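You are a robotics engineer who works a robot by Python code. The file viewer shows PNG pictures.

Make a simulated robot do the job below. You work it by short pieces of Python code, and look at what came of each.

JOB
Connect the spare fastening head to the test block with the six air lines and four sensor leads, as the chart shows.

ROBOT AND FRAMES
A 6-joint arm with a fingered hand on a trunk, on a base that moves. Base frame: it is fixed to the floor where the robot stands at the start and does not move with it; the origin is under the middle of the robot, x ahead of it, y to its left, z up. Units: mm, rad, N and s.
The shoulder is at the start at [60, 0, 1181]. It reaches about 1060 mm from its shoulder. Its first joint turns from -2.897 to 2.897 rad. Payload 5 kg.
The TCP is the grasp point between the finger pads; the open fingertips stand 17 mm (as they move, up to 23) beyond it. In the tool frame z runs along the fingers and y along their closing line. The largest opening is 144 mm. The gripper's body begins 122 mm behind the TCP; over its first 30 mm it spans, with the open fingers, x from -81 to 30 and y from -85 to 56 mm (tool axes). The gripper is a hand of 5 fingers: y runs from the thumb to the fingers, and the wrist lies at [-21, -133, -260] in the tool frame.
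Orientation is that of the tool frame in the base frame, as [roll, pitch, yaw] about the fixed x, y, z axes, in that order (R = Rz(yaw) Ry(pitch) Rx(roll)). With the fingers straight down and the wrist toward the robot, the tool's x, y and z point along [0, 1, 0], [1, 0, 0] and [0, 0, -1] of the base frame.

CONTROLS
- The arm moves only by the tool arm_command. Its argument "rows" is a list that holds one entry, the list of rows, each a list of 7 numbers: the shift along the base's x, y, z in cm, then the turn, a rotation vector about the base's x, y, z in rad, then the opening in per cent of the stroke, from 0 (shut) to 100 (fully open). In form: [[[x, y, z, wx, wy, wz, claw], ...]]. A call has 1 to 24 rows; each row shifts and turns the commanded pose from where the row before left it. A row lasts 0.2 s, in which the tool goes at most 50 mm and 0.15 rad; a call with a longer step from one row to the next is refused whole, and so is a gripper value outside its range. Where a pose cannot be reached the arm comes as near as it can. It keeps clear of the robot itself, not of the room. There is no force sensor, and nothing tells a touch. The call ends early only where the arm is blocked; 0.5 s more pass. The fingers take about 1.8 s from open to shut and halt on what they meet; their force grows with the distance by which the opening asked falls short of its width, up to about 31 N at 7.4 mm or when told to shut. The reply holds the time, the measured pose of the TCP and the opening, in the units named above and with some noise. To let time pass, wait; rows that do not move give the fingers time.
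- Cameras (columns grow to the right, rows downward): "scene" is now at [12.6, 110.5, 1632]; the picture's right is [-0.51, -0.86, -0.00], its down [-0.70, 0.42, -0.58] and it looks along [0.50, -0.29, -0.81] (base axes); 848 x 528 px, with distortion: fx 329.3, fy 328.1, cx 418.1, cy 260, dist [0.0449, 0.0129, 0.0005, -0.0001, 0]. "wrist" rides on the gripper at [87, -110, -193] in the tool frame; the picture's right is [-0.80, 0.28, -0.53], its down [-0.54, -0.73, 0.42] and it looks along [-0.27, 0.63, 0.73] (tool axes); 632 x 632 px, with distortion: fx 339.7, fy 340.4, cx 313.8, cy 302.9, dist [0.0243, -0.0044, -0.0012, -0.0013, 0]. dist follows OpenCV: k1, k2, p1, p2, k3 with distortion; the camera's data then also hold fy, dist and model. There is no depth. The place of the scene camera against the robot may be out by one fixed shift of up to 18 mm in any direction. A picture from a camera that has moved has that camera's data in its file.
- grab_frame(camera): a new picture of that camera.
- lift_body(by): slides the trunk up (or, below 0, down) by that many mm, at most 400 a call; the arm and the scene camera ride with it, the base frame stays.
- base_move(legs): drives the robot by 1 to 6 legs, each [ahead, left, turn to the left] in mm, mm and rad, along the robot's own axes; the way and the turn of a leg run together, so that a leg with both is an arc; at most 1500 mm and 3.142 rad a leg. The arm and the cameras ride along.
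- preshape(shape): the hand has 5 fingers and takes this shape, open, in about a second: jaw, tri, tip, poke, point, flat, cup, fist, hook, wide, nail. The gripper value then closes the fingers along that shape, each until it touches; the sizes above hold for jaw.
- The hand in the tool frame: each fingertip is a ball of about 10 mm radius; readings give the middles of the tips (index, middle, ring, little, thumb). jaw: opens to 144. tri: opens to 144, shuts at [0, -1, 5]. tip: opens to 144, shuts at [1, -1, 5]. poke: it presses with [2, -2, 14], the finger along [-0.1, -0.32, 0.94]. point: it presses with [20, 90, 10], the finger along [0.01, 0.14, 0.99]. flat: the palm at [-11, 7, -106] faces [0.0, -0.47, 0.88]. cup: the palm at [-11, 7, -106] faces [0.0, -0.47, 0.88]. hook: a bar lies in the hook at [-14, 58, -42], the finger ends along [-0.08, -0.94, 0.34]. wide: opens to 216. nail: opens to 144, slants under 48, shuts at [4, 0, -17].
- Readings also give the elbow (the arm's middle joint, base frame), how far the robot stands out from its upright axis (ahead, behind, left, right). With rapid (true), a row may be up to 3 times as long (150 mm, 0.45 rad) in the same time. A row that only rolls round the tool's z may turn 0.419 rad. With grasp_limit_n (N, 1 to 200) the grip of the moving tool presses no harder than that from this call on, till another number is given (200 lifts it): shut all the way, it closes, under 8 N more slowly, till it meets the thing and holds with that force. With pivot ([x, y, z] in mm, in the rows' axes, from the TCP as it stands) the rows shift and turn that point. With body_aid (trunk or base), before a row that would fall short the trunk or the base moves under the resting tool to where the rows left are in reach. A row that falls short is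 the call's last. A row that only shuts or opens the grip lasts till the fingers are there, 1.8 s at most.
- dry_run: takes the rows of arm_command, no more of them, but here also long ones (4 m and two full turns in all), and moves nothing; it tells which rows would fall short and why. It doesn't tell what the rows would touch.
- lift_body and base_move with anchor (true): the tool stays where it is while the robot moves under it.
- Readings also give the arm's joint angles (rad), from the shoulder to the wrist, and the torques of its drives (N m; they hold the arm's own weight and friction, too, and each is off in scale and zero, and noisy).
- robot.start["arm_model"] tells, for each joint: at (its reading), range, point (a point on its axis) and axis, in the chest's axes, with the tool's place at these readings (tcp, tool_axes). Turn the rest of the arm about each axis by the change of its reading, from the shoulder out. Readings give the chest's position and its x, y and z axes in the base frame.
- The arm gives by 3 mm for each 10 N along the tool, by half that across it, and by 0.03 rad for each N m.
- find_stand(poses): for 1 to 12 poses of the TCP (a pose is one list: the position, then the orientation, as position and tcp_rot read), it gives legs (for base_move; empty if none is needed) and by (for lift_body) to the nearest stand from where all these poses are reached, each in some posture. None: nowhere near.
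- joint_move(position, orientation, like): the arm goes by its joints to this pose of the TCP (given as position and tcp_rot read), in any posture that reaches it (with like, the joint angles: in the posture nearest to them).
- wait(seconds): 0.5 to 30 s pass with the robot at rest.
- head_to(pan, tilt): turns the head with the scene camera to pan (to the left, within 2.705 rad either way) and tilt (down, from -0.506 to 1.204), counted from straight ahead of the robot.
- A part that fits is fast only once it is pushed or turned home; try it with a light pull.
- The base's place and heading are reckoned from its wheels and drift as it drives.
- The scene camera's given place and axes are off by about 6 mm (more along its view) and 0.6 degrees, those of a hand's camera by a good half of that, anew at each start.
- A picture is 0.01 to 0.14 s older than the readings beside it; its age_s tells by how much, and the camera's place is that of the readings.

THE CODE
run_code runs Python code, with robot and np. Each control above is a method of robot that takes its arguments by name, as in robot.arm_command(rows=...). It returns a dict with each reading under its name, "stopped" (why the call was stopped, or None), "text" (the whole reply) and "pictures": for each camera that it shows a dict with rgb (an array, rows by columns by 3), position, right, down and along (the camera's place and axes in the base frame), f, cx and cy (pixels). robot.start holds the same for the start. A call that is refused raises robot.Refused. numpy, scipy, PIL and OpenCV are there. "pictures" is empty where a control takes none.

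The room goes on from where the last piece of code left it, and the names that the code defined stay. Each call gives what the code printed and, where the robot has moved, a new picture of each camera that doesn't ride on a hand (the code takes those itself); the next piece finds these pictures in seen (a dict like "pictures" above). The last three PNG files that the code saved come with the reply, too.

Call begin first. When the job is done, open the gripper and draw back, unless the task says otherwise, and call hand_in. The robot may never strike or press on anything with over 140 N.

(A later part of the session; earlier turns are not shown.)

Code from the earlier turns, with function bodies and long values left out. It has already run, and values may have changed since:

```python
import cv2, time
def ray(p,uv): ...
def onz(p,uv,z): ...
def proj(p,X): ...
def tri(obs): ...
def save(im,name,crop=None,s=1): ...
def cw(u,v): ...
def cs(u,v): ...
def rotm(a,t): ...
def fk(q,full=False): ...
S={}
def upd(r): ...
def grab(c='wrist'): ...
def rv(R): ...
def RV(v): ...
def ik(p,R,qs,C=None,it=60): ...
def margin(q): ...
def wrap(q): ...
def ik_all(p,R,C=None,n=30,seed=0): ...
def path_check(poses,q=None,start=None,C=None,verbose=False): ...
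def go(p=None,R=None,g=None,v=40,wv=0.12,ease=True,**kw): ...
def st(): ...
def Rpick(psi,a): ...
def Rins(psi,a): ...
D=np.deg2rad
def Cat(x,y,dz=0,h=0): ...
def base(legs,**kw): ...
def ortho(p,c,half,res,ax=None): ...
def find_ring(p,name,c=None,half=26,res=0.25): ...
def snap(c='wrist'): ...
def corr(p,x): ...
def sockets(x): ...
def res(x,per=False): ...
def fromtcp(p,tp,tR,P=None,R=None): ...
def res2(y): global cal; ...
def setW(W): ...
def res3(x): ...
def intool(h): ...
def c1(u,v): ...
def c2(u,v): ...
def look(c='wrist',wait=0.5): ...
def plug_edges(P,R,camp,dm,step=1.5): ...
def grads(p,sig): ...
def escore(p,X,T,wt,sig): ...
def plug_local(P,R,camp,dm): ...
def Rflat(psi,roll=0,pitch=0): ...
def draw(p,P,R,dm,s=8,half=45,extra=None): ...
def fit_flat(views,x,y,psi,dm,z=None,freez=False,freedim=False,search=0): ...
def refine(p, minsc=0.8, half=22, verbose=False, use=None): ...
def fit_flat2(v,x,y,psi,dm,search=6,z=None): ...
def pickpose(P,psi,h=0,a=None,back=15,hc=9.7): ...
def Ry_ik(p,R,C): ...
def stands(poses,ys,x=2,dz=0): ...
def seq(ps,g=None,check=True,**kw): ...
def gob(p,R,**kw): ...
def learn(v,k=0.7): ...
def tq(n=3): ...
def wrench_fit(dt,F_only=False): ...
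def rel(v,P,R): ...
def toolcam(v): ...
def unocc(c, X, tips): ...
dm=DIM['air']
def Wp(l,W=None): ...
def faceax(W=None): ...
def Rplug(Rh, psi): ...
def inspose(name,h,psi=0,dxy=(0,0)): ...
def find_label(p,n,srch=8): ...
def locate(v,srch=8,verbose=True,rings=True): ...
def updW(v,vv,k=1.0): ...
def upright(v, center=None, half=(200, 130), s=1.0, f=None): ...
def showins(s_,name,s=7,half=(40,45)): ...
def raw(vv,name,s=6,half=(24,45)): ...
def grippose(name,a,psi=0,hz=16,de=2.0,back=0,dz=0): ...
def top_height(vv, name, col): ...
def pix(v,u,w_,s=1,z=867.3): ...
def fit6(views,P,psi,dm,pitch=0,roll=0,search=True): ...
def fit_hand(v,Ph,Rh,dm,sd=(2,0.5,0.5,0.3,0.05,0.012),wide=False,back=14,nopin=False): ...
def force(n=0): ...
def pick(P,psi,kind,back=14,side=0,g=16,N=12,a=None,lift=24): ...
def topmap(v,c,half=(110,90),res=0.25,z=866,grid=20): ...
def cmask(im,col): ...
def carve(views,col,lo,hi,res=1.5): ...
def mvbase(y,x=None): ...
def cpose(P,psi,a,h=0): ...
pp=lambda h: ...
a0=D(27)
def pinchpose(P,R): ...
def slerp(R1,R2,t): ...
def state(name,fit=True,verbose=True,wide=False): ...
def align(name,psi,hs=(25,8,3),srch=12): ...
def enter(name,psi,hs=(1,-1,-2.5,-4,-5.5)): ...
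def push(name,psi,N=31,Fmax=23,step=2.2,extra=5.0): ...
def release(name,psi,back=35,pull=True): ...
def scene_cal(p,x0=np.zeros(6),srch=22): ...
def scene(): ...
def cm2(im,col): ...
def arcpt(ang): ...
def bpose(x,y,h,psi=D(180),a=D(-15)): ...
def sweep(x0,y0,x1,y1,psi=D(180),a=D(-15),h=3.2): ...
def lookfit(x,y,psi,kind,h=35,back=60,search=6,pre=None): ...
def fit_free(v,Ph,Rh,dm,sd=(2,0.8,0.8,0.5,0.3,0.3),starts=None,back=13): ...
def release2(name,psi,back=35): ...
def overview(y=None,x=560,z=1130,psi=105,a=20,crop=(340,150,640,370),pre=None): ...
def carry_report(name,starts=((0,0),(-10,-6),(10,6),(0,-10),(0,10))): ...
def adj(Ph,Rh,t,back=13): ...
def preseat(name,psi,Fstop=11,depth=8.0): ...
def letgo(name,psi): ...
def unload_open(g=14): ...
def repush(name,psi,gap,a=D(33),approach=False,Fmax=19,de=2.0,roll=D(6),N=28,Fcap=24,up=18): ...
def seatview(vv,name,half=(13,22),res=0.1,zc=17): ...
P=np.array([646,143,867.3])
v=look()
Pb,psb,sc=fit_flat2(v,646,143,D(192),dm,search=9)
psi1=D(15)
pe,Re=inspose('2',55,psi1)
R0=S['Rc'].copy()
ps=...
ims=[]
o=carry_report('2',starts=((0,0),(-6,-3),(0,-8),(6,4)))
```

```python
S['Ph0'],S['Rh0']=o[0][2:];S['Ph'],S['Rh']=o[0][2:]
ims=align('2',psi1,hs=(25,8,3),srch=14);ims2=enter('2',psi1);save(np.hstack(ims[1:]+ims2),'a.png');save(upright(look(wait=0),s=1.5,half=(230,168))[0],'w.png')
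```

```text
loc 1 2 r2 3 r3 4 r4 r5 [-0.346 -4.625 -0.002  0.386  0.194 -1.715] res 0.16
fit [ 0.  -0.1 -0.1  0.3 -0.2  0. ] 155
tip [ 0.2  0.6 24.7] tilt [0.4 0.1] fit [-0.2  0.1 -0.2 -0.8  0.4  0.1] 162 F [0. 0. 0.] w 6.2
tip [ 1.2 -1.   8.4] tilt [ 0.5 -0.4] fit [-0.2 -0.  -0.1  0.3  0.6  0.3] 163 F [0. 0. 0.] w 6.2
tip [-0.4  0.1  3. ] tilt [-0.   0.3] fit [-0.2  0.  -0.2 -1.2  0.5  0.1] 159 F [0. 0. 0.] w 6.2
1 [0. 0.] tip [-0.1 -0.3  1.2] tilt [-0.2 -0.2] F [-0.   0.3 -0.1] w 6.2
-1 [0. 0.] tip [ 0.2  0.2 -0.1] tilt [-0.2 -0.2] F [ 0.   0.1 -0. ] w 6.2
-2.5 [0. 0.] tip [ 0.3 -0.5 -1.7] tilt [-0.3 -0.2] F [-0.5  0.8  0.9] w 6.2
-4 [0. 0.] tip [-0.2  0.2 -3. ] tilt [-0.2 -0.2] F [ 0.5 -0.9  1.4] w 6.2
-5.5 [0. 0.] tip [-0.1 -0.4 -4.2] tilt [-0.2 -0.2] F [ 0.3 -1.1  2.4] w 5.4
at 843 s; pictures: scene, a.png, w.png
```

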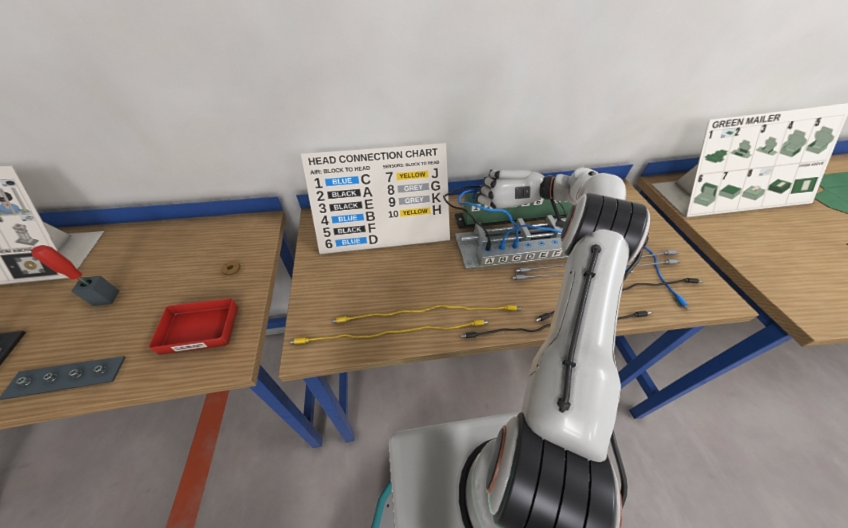

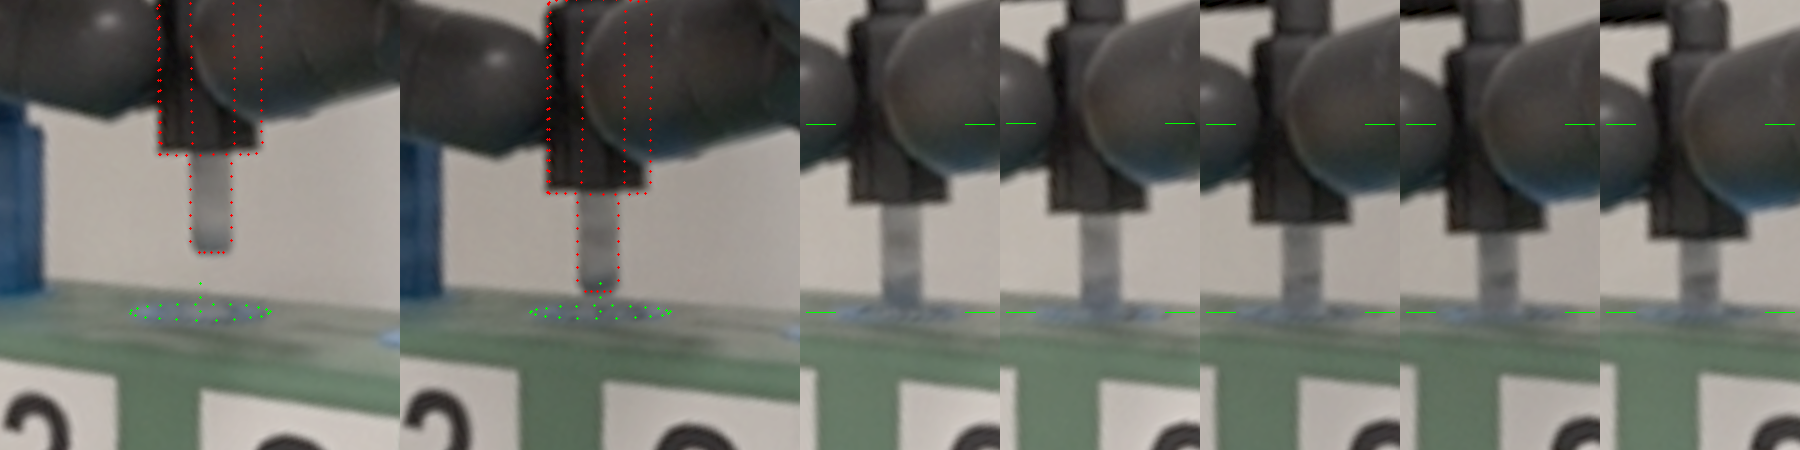

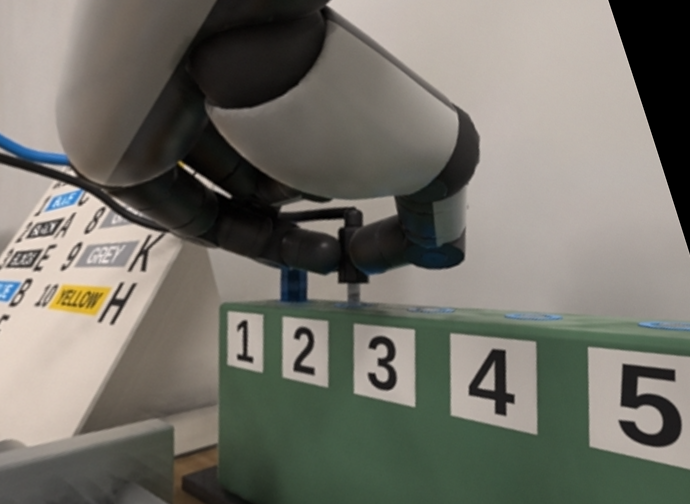

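```python
def push(name,psi,N=28,Fmax=19,Fcap=22,step=2.2):
    ims=[];Lp=S['dm']['Lp']
    if N: go(g=0,grasp_limit_n=N)
    ref=None;ok=False
    for k in range(14):
        S['h']-=step;gob(*inspose(name,S['h'],psi,S['dxy']),v=4);print(round(S['h'],1),S['dxy'].round(1),end=' ');s_=state(name,fit=False);ims.append(raw(s_['v'],name,s=5,half=(18,45)))
        if ref is None: ref=s_['tip'][:2]*0.6
        if s_['F'][2]>Fmax and s_['tip'][2]<-Lp-1.0: ok=True;break
        if s_['tip'][2]<-Lp-4.5 or s_['F'][2]>Fcap: break
        d=s_['tip'][:2]-ref;S['dxy']=np.clip(S['dxy']-np.clip(0.7*d,-0.7,0.7)*(np.abs(d)>0.25),-3,3)
    S['Fz']=s_['F'][2];return ims
ims=push('2',psi1);save(np.hstack(ims[-10:]),'a.png')
```

```text
-7.7 [0. 0.] tip [ 0.6 -0.3 -4.9] tilt [-0.2 -0.2] F [ 0.8 -1.7  4.3] w 3.9
-9.9 [0. 0.] tip [ 0.5 -0.1 -7.2] tilt [-0.1 -0.2] F [ 2.1 -2.4  2.7] w 3.9
-12.1 [0. 0.] tip [ 0.4 -0.3 -8.3] tilt [-0.1 -0.3] F [ 1.3 -1.7  7.7] w 3.9
-14.3 [0. 0.] tip [ 0.3 -0.6 -9. ] tilt [ 0.  -0.3] F [ 1.1 -1.4  9.7] w 3.9
-16.5 [0.  0.3] tip [  0.3  -0.5 -10.4] tilt [ 0.1 -0.3] F [ 0.4 -3.4 11.7] w 3.9
-18.7 [0.  0.5] tip [  0.3  -0.5 -11.3] tilt [-0.  -0.3] F [ 0.6 -1.3 13.1] w 4.0
-20.9 [0.  0.8] tip [ -0.   -0.9 -15.1] tilt [ 0.  -0.3] F [ 0.8 -3.7 11.2] w 4.0
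-23.1 [0.2 1.3] tip [  0.   -0.9 -15.2] tilt [ 0.1 -0.3] F [ 0.8 -2.9 13.9] w 4.2
-25.3 [0.5 1.8] tip [ -0.2  -0.8 -16.1] tilt [ 0.1 -0.3] F [-0.5 -5.3 16.2] w 4.4
-27.5 [0.8 2.2] tip [ -0.   -0.9 -16.9] tilt [ 0.1 -0.4] F [-2.5 -6.6 18.2] w 4.9
-29.7 [1.1 2.7] tip [  0.   -0.9 -17.8] tilt [ 0.2 -0.4] F [-3.3 -6.9 21. ] w 5.1
at 854 s; pictures: scene, a.png
```

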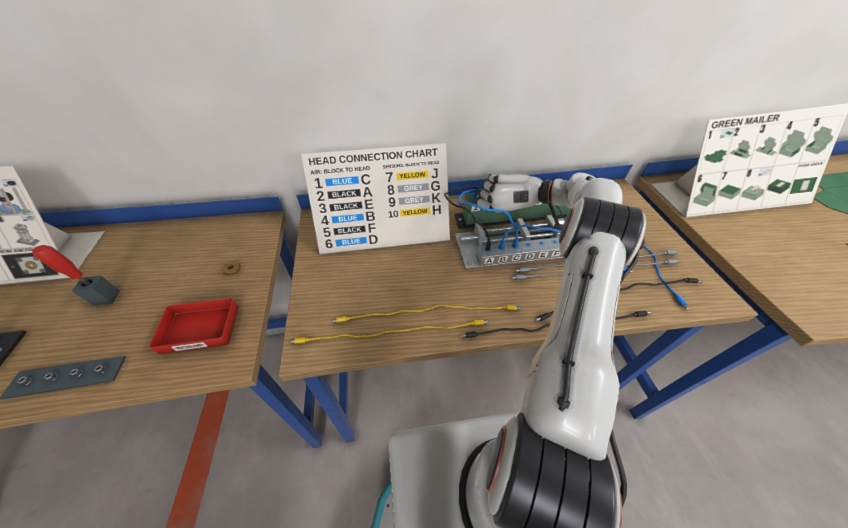

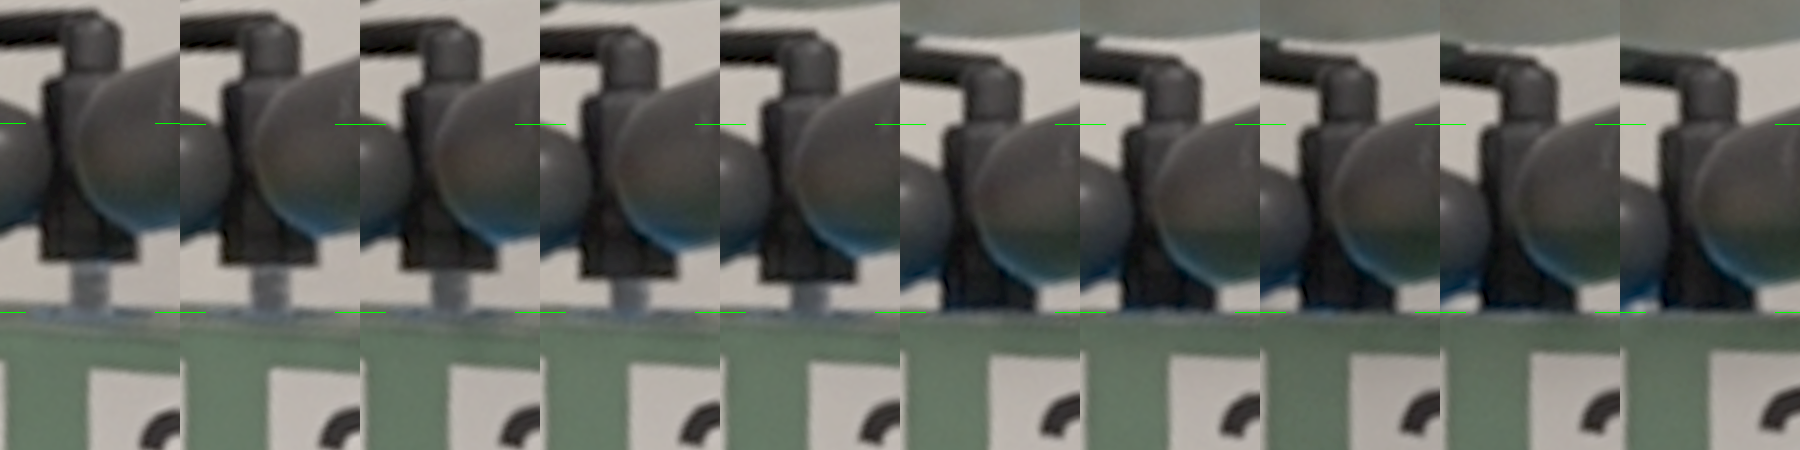

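```python
S['dxy']*=0.3
ims,vv=release('2',psi1,back=20);save(np.hstack(ims),'a.png')
p,R=S['pc'].copy(),S['Rc'].copy();go(p+[-20,-25,15],R,v=8);print(force());go(p+[-40,-90,70],R,v=15);print(force())
v=look();vv=locate(v,4);save(np.hstack([seatview(vv,n) for n in '12']),'b.png')
seq([pinchpose([720,-430,1130],Rins(D(15),D(50)))],v=25);mvbase(-440)
v,sc=overview(crop=(360,140,660,360))
```

```text
unload -23.7 10.7; unload -19.9 4.9; unload -17.8 1.8; unload -16.7 0.0; unload -15.9 -1.8;
[ 0.889 -0.361  0.853]
[-2.795  0.534  1.267]
 loc 1 2 3 4 5 r5 6 r6 rD rE [ 0.346  0.418 -0.477  0.036 -1.414  0.247] res 0.15
BAD PATH {'q': array([ 0.777,  1.402,  0.   , -0.051, -1.226, -2.532,  1.576]), 'margin': np.float64(-0.09), 'smin': np.float64(3.5), 'err': np.float64(21.9), 'jump': np.float64(0.4)}
Traceback (most recent call last):
  File "code106", line 6, in <module>
    seq([pinchpose([720,-430,1130],Rins(D(15),D(50)))],v=25);mvbase(-440)
    ~~~^^^^^^^^^^^^^^^^^^^^^^^^^^^^^^^^^^^^^^^^^^^^^^^^^^^^^
  File "code26", line 5, in seq
    if c['margin']<0.04 or c['err']>1 or c['smin']<20: print('BAD PATH',c);raise RuntimeError('path')
                                                                           ^^^^^^^^^^^^^^^^^^^^^^^^^^
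RuntimeError: path
at 867 s; pictures: scene, a.png, b.png
```

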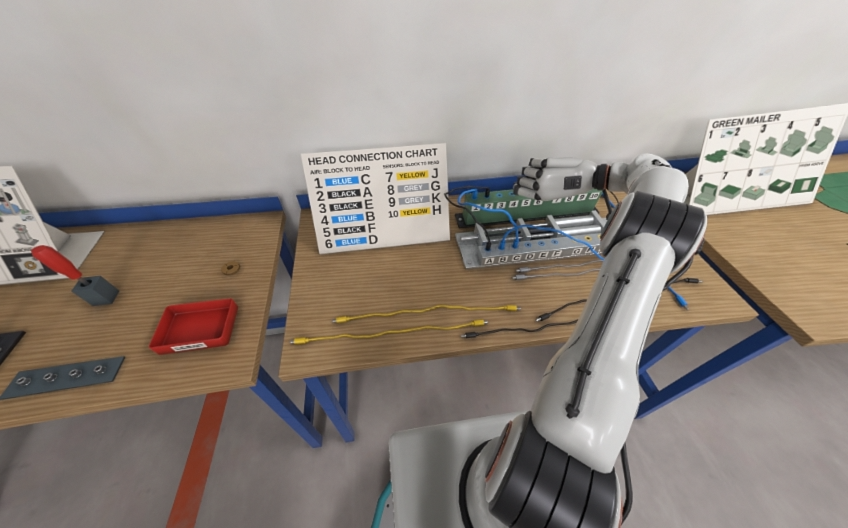

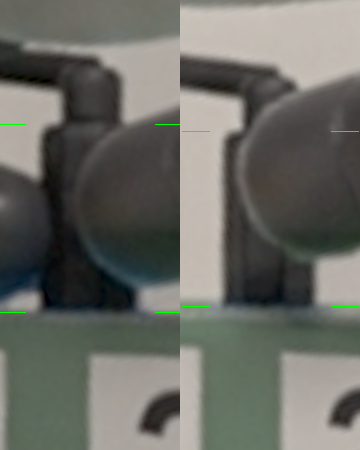

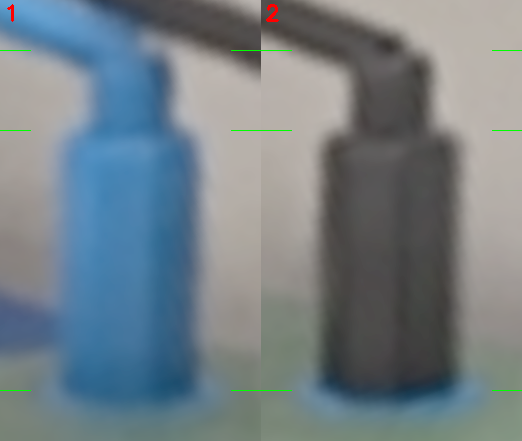

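```python
seq([pinchpose([640,-330,1140],Rins(D(5),D(50)))],v=25);mvbase(-500)
v,sc=overview(y=-760,crop=(310,140,640,370))
x=locate(v,14);updW(v,x)
```

```text
[2.8, -501.0, 0.006]
 loc 1 2 3 r3 4 r4 5 r5 6 r6 7 r7 8 r8 9 r9 10 r10 rE rF rG rH rJ rK [ 1.071  7.984  0.37   0.916 -0.21   1.048] res 0.08
at 876 s; pictures: scene, w.png
```

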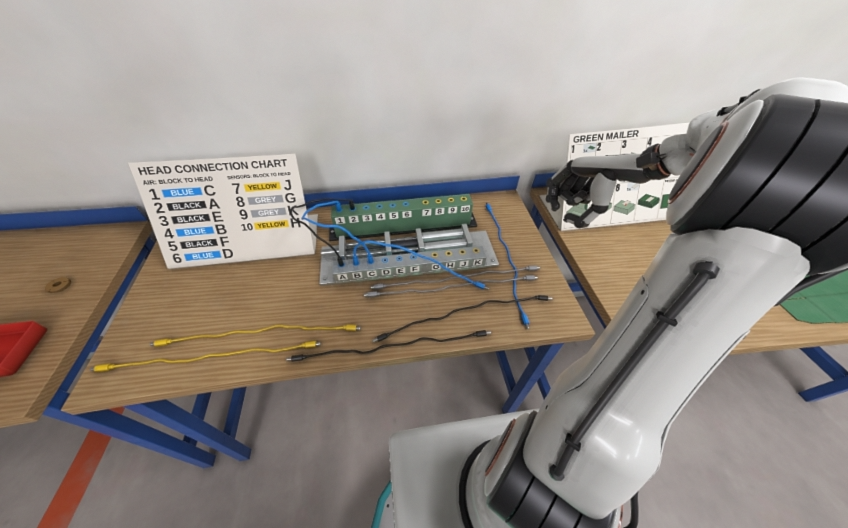

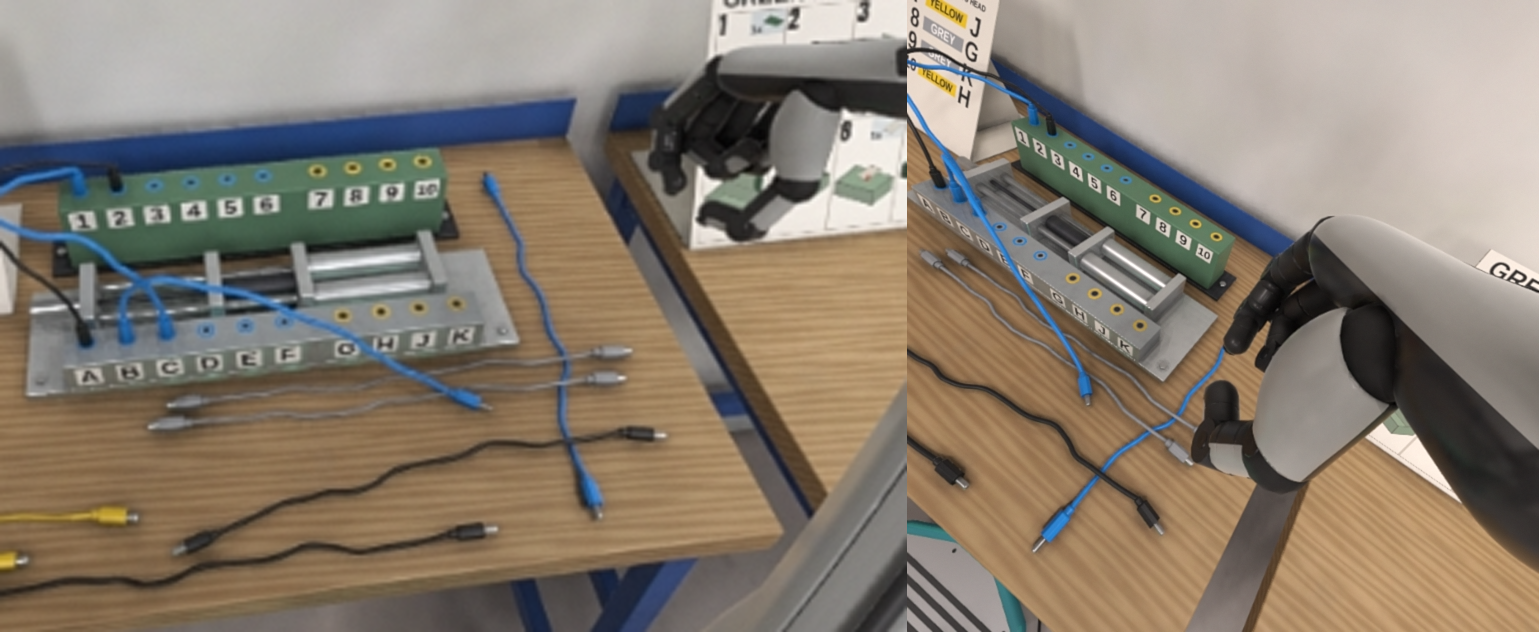

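```python
import inspect
print({k:(np.round(v,2) if isinstance(v,np.ndarray) else v) for k,v in S.items() if k in('p','b','br','W','dxy','h','dm')})
sv=scene()
save(sv['rgb'],'sc.png',None,2)
```

```text
{'p': array([ 560.8, -758.6, 1113.4]), 'W': array([ 661.85, -213.26,  910.96,   -0.  ]), 'b': array([0., 0., 0.]), 'br': array([0., 0., 0.]), 'dm': {'ra': 6.9, 'Lb': 26, 'rp': 2.85, 'Lp': 13.5, 'rb': 4.5, 'Lr': 8}, 'dxy': array([0.33, 0.81]), 'h': np.float64(-15.862249830067544)}
at 876 s; pictures: sc.png
```

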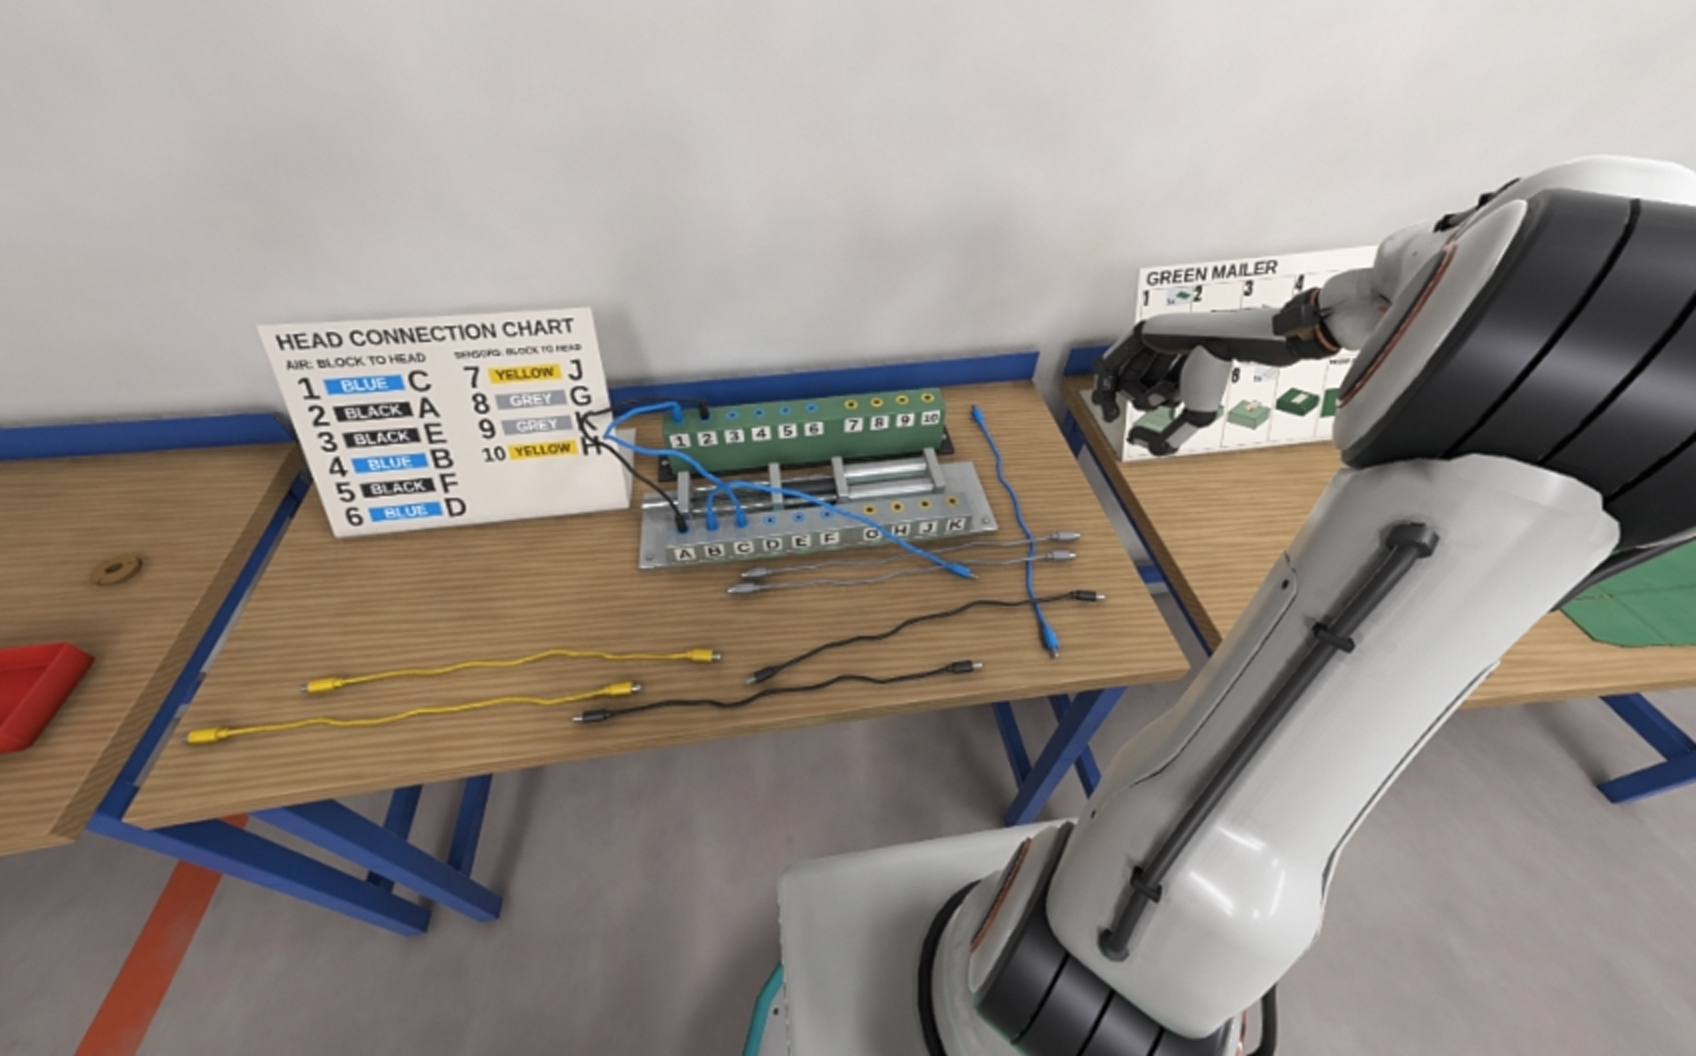

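```python
import time;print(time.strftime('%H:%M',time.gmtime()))
print(S['q'],S['r']['robot x, y, heading'])
P=np.array([440,-745,867.3]);psi=D(190)
ps=[pickpose(P,psi,0),pickpose(P,psi,35,back=60),pinchpose([520,-830,1000],Rpick(psi,a0)),pinchpose([560,-800,1400],Rins(D(15),a0)),pinchpose([560,-800,1400],Rpick(D(150),a0))]
stands(ps,[-400,-500,-600,-700,-800])
v=look();save(np.hstack([v['rgb'],topmap(v,(540,-700),half=(160,158),res=0.5)]),'w.png')
```

```text
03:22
[ 0.794  0.401  0.     1.611 -1.951 -1.398  2.272] [2.7, -501.1, 0.006]
-400 [(0.61, 57), (0.43, 37), None, (-0.01, 19), None] None
-500 [(0.53, 85), (0.66, 72), (-0.07, 11), (0.4, 65), None] None
-600 [(0.55, 101), (0.65, 91), (0.51, 60), (0.64, 91), None] None
-700 [(0.61, 110), (0.68, 102), (0.73, 83), (0.85, 108), None] None
-800 [(0.69, 115), (0.74, 107), (0.8, 96), (0.69, 117), (-0.18, 53)] [ 0.323  0.419  0.     0.959 -1.335 -2.538  3.18 ]
Traceback (most recent call last):
  File "code111", line 7, in <module>
    v=look();save(np.hstack([v['rgb'],topmap(v,(540,-700),half=(160,158),res=0.5)]),'w.png')
                  ~~~~~~~~~^^^^^^^^^^^^^^^^^^^^^^^^^^^^^^^^^^^^^^^^^^^^^^^^^^^^^^^^
ValueError: all the input array dimensions except for the concatenation axis must match exactly, but along dimension 0, the array at index 0 has size 632 and the array at index 1 has size 633
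at 877 s; pictures: scene
```

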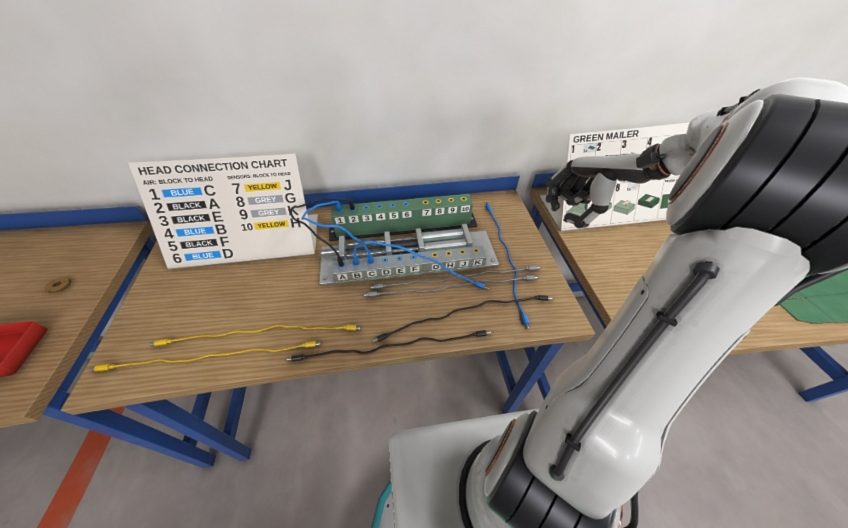

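```python
def hs(*ims):
    H=max(i.shape[0] for i in ims);return np.hstack([np.pad(i,((0,H-i.shape[0]),(0,0),(0,0))) for i in ims])
mvbase(-650);print(S['r']['robot x, y, heading'],S['p'])
sc=scene();print(pix(sc,0,0) if 0 else '')
psi=D(190)
seq([pinchpose([520,-780,1060],Rpick(D(150),a0)),pinchpose([500,-750,1000],Rpick(psi,a0))],v=35)
v=look();learn(v,1)
save(hs(v['rgb'],topmap(v,(520,-700),half=(160,158),res=0.5)),'w.png')
```

```text
[-1.9, -654.7, 0.006]
[-1.9, -654.7, 0.006] [ 558.4 -914.9 1113.3]
at 883 s; pictures: scene, w.png
```

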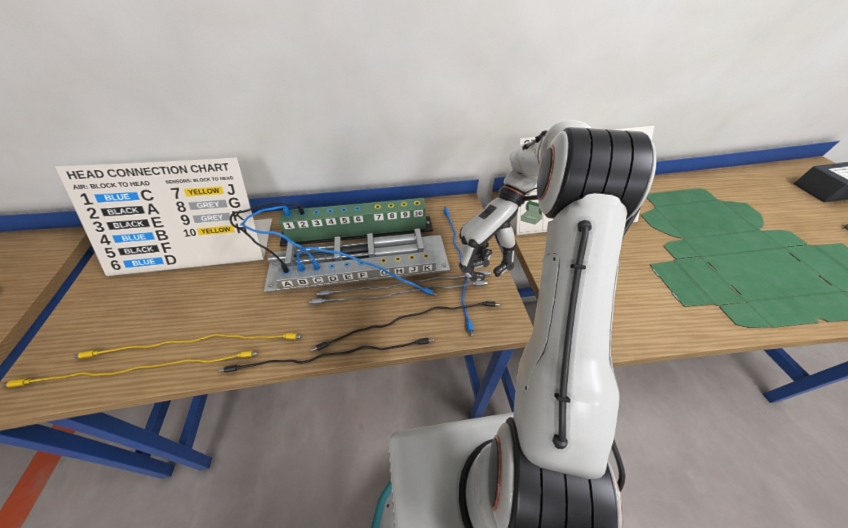

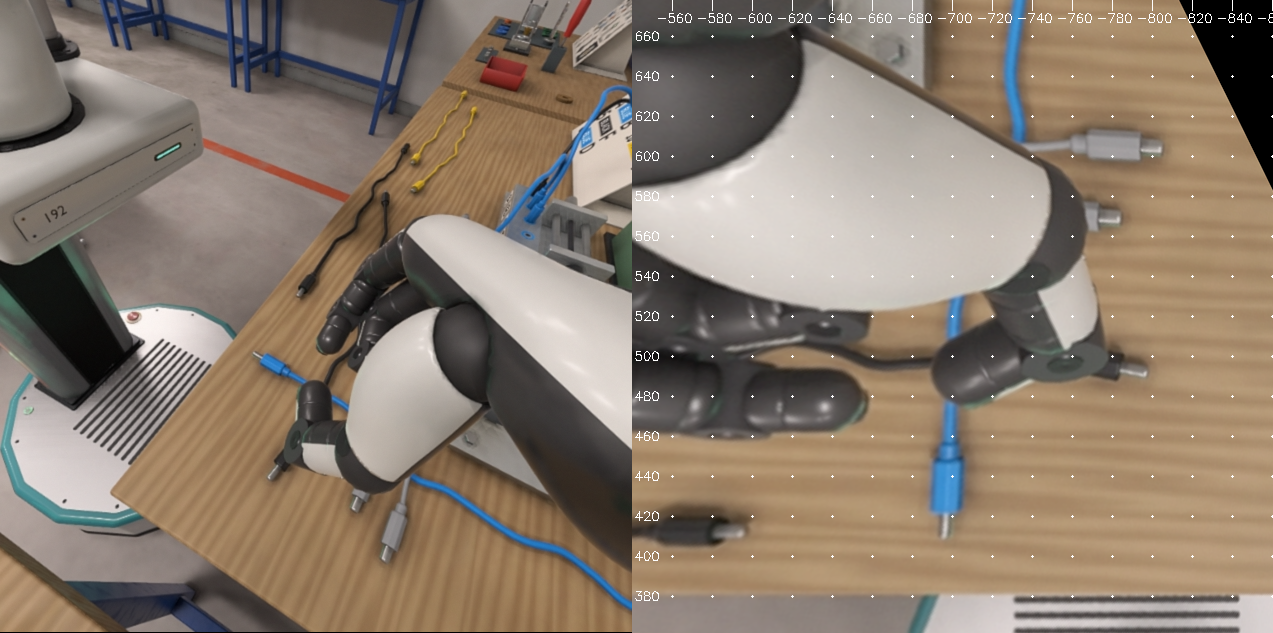

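```python
print('corner',pix(v,112,493,z=860.4))
P,psi,img=lookfit(422,-697,D(178),'air')
save(img,'b.png')
ok=pick(P,psi,'air',back=14,N=24);print(ok)
```

```text
corner [ 381.638 -865.736  860.4  ]
plug [ 422.843 -696.549  867.3  ] 174.4 116
 h 8 [-0.261  0.693 -0.817] [ 0.504 -0.286  0.561]
 h 4 [-0.202 -0.808 -1.404] [ 0.15  -0.141  0.523]
 h 2 [-0.032 -0.364 -1.114] [ 0.438 -0.492  0.814]
 h 0.7 [-0.568 -0.418  0.717] [ 0.456 -1.1    3.676]
 shut 9.7 [  4.1  13.  -15.4] [  3.3 -16.7 -18.1] [ 0.47  -0.235  2.574]
 table fit [ 0.199 -0.047  0.002  0.239 -0.007 -2.397] 119 [13.93  -1.15  -6.861] [0.892 0.046 0.45 ]
 lifted 6.1 [  5.6  12.3 -15.7] [  3.9 -15.5 -17.7] [ 0.985  0.588 -0.296 10.713 -1.35   0.21 ] 111
True
at 899 s; pictures: scene, b.png, a.png
```

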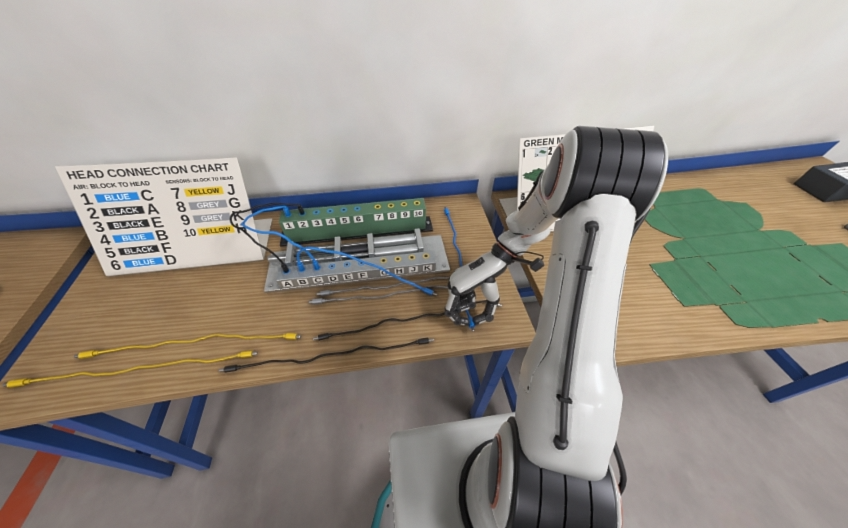

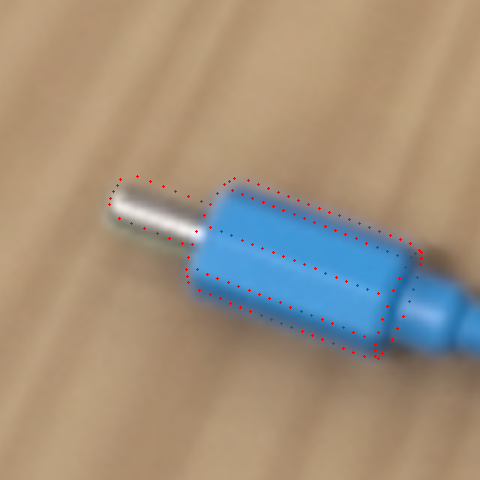

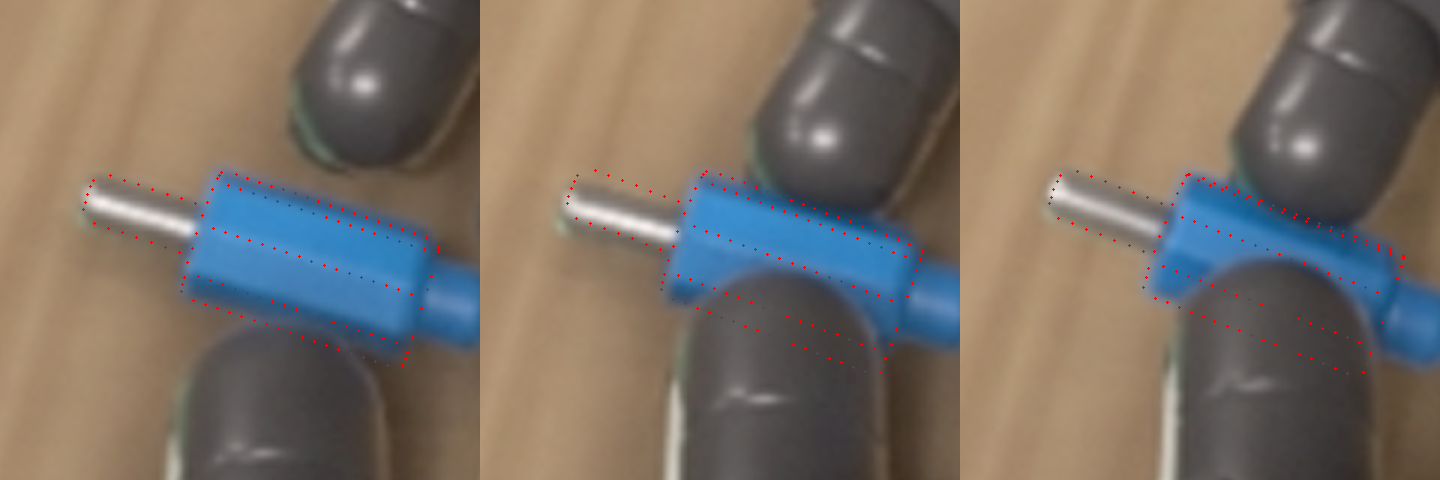

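```python
Rp=Rpick(D(180),a0)
seq([pinchpose([440,-740,920],Rp),pinchpose([460,-820,950],Rp)],v=15,wv=0.08);v1=look()
seq([pinchpose([490,-890,1000],Rpick(D(190),a0))],v=15,wv=0.08);v2=look();sc=scene()
save(hs(v1['rgb'],v2['rgb'],cv2.resize(sc['rgb'][150:360,380:590],None,fx=3,fy=3,interpolation=cv2.INTER_CUBIC)),'w.png')
```

```text
at 908 s; pictures: scene, w.png
```

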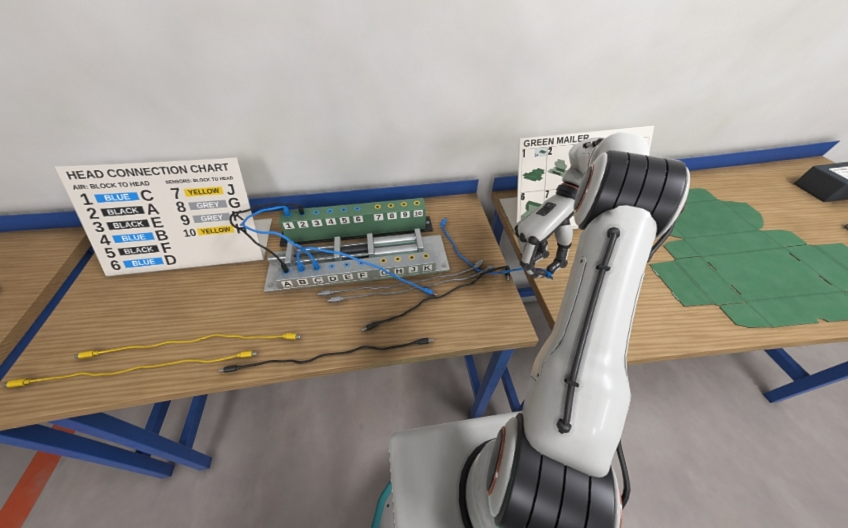

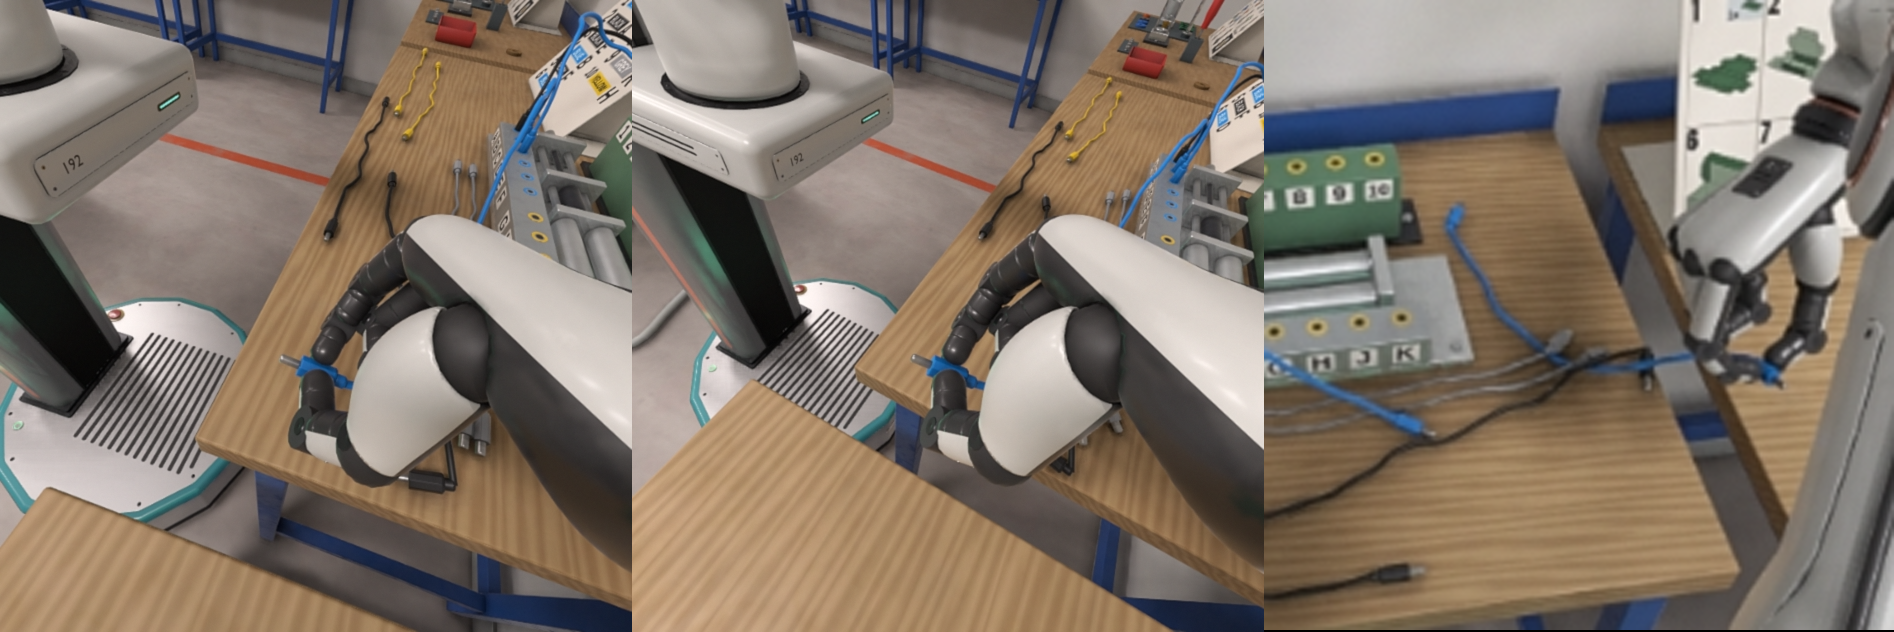

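```python
Rp=Rpick(D(190),a0);Ri=Rins(D(15),a0)
ps=[pinchpose([560,-860,1080],slerp(Rp,Ri,0.15)),pinchpose([600,-850,1180],slerp(Rp,Ri,0.3)),pinchpose([610,-840,1280],slerp(Rp,Ri,0.45)),pinchpose([600,-830,1380],slerp(Rp,Ri,0.6))]
print(path_check(ps,verbose=True))
ims=[]
for p in ps[:2]:
    seq([p],v=20,wv=0.08);robot.wait(seconds=0.5);sc=scene();ims.append(cv2.resize(sc['rgb'][100:360,350:610],None,fx=3,fy=3,interpolation=cv2.INTER_CUBIC))
save(hs(*ims),'w.png')
```

```text
[ 0.499  0.796  0.     1.085 -1.903 -2.328  1.819] 0.53 62.0 0.0
[ 0.511  0.707  0.     0.961 -1.693 -2.431  1.858] 0.43 51.2 0.0
[ 0.548  0.583  0.     0.918 -1.518 -2.473  1.842] 0.39 47.7 0.0
[ 0.607  0.454  0.     0.901 -1.335 -2.505  1.817] 0.36 46.7 0.0
{'q': array([ 0.607,  0.454,  0.   ,  0.901, -1.335, -2.505,  1.817]), 'margin': np.float64(0.36), 'smin': np.float64(46.7), 'err': np.float64(0.0), 'jump': np.float64(0.06)}
at 913 s; pictures: scene, w.png
```

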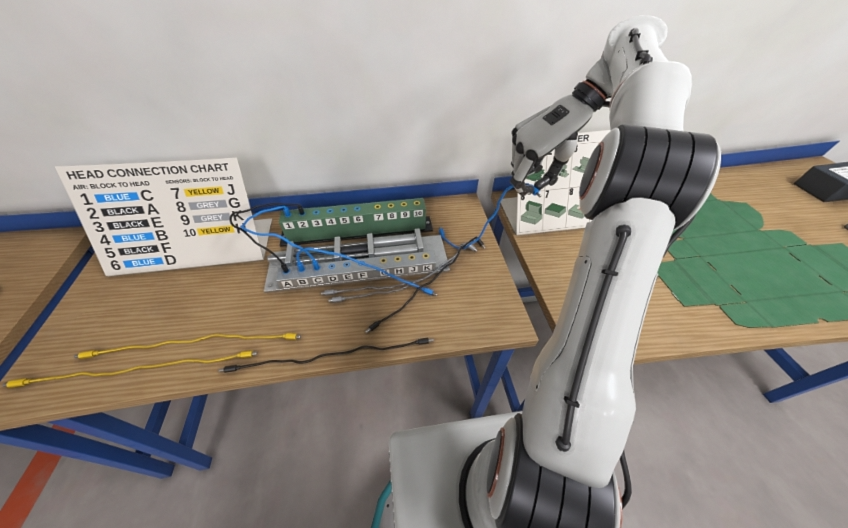

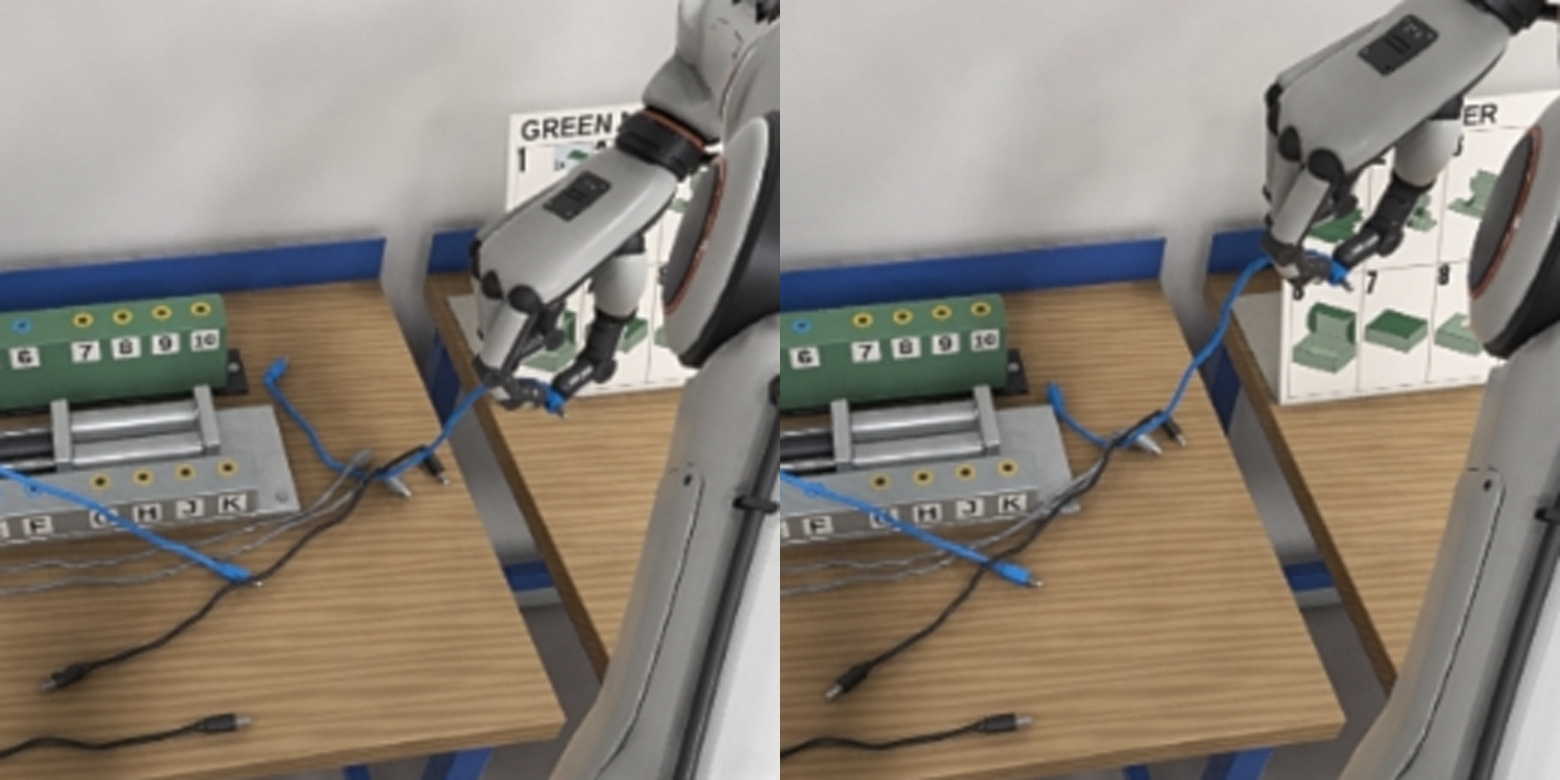

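```python
ps=[pinchpose([590,-830,1250],slerp(Rp,Ri,0.35)),pinchpose([570,-820,1310],slerp(Rp,Ri,0.4))]
ims=[]
for p in ps:
    seq([p],v=20,wv=0.08);robot.wait(seconds=1);sc=scene();ims.append(cv2.resize(sc['rgb'][80:360,350:610],None,fx=3,fy=3,interpolation=cv2.INTER_CUBIC))
save(hs(*ims),'w.png');print(S['w'])
```

```text
5.0
at 920 s; pictures: scene, w.png
```

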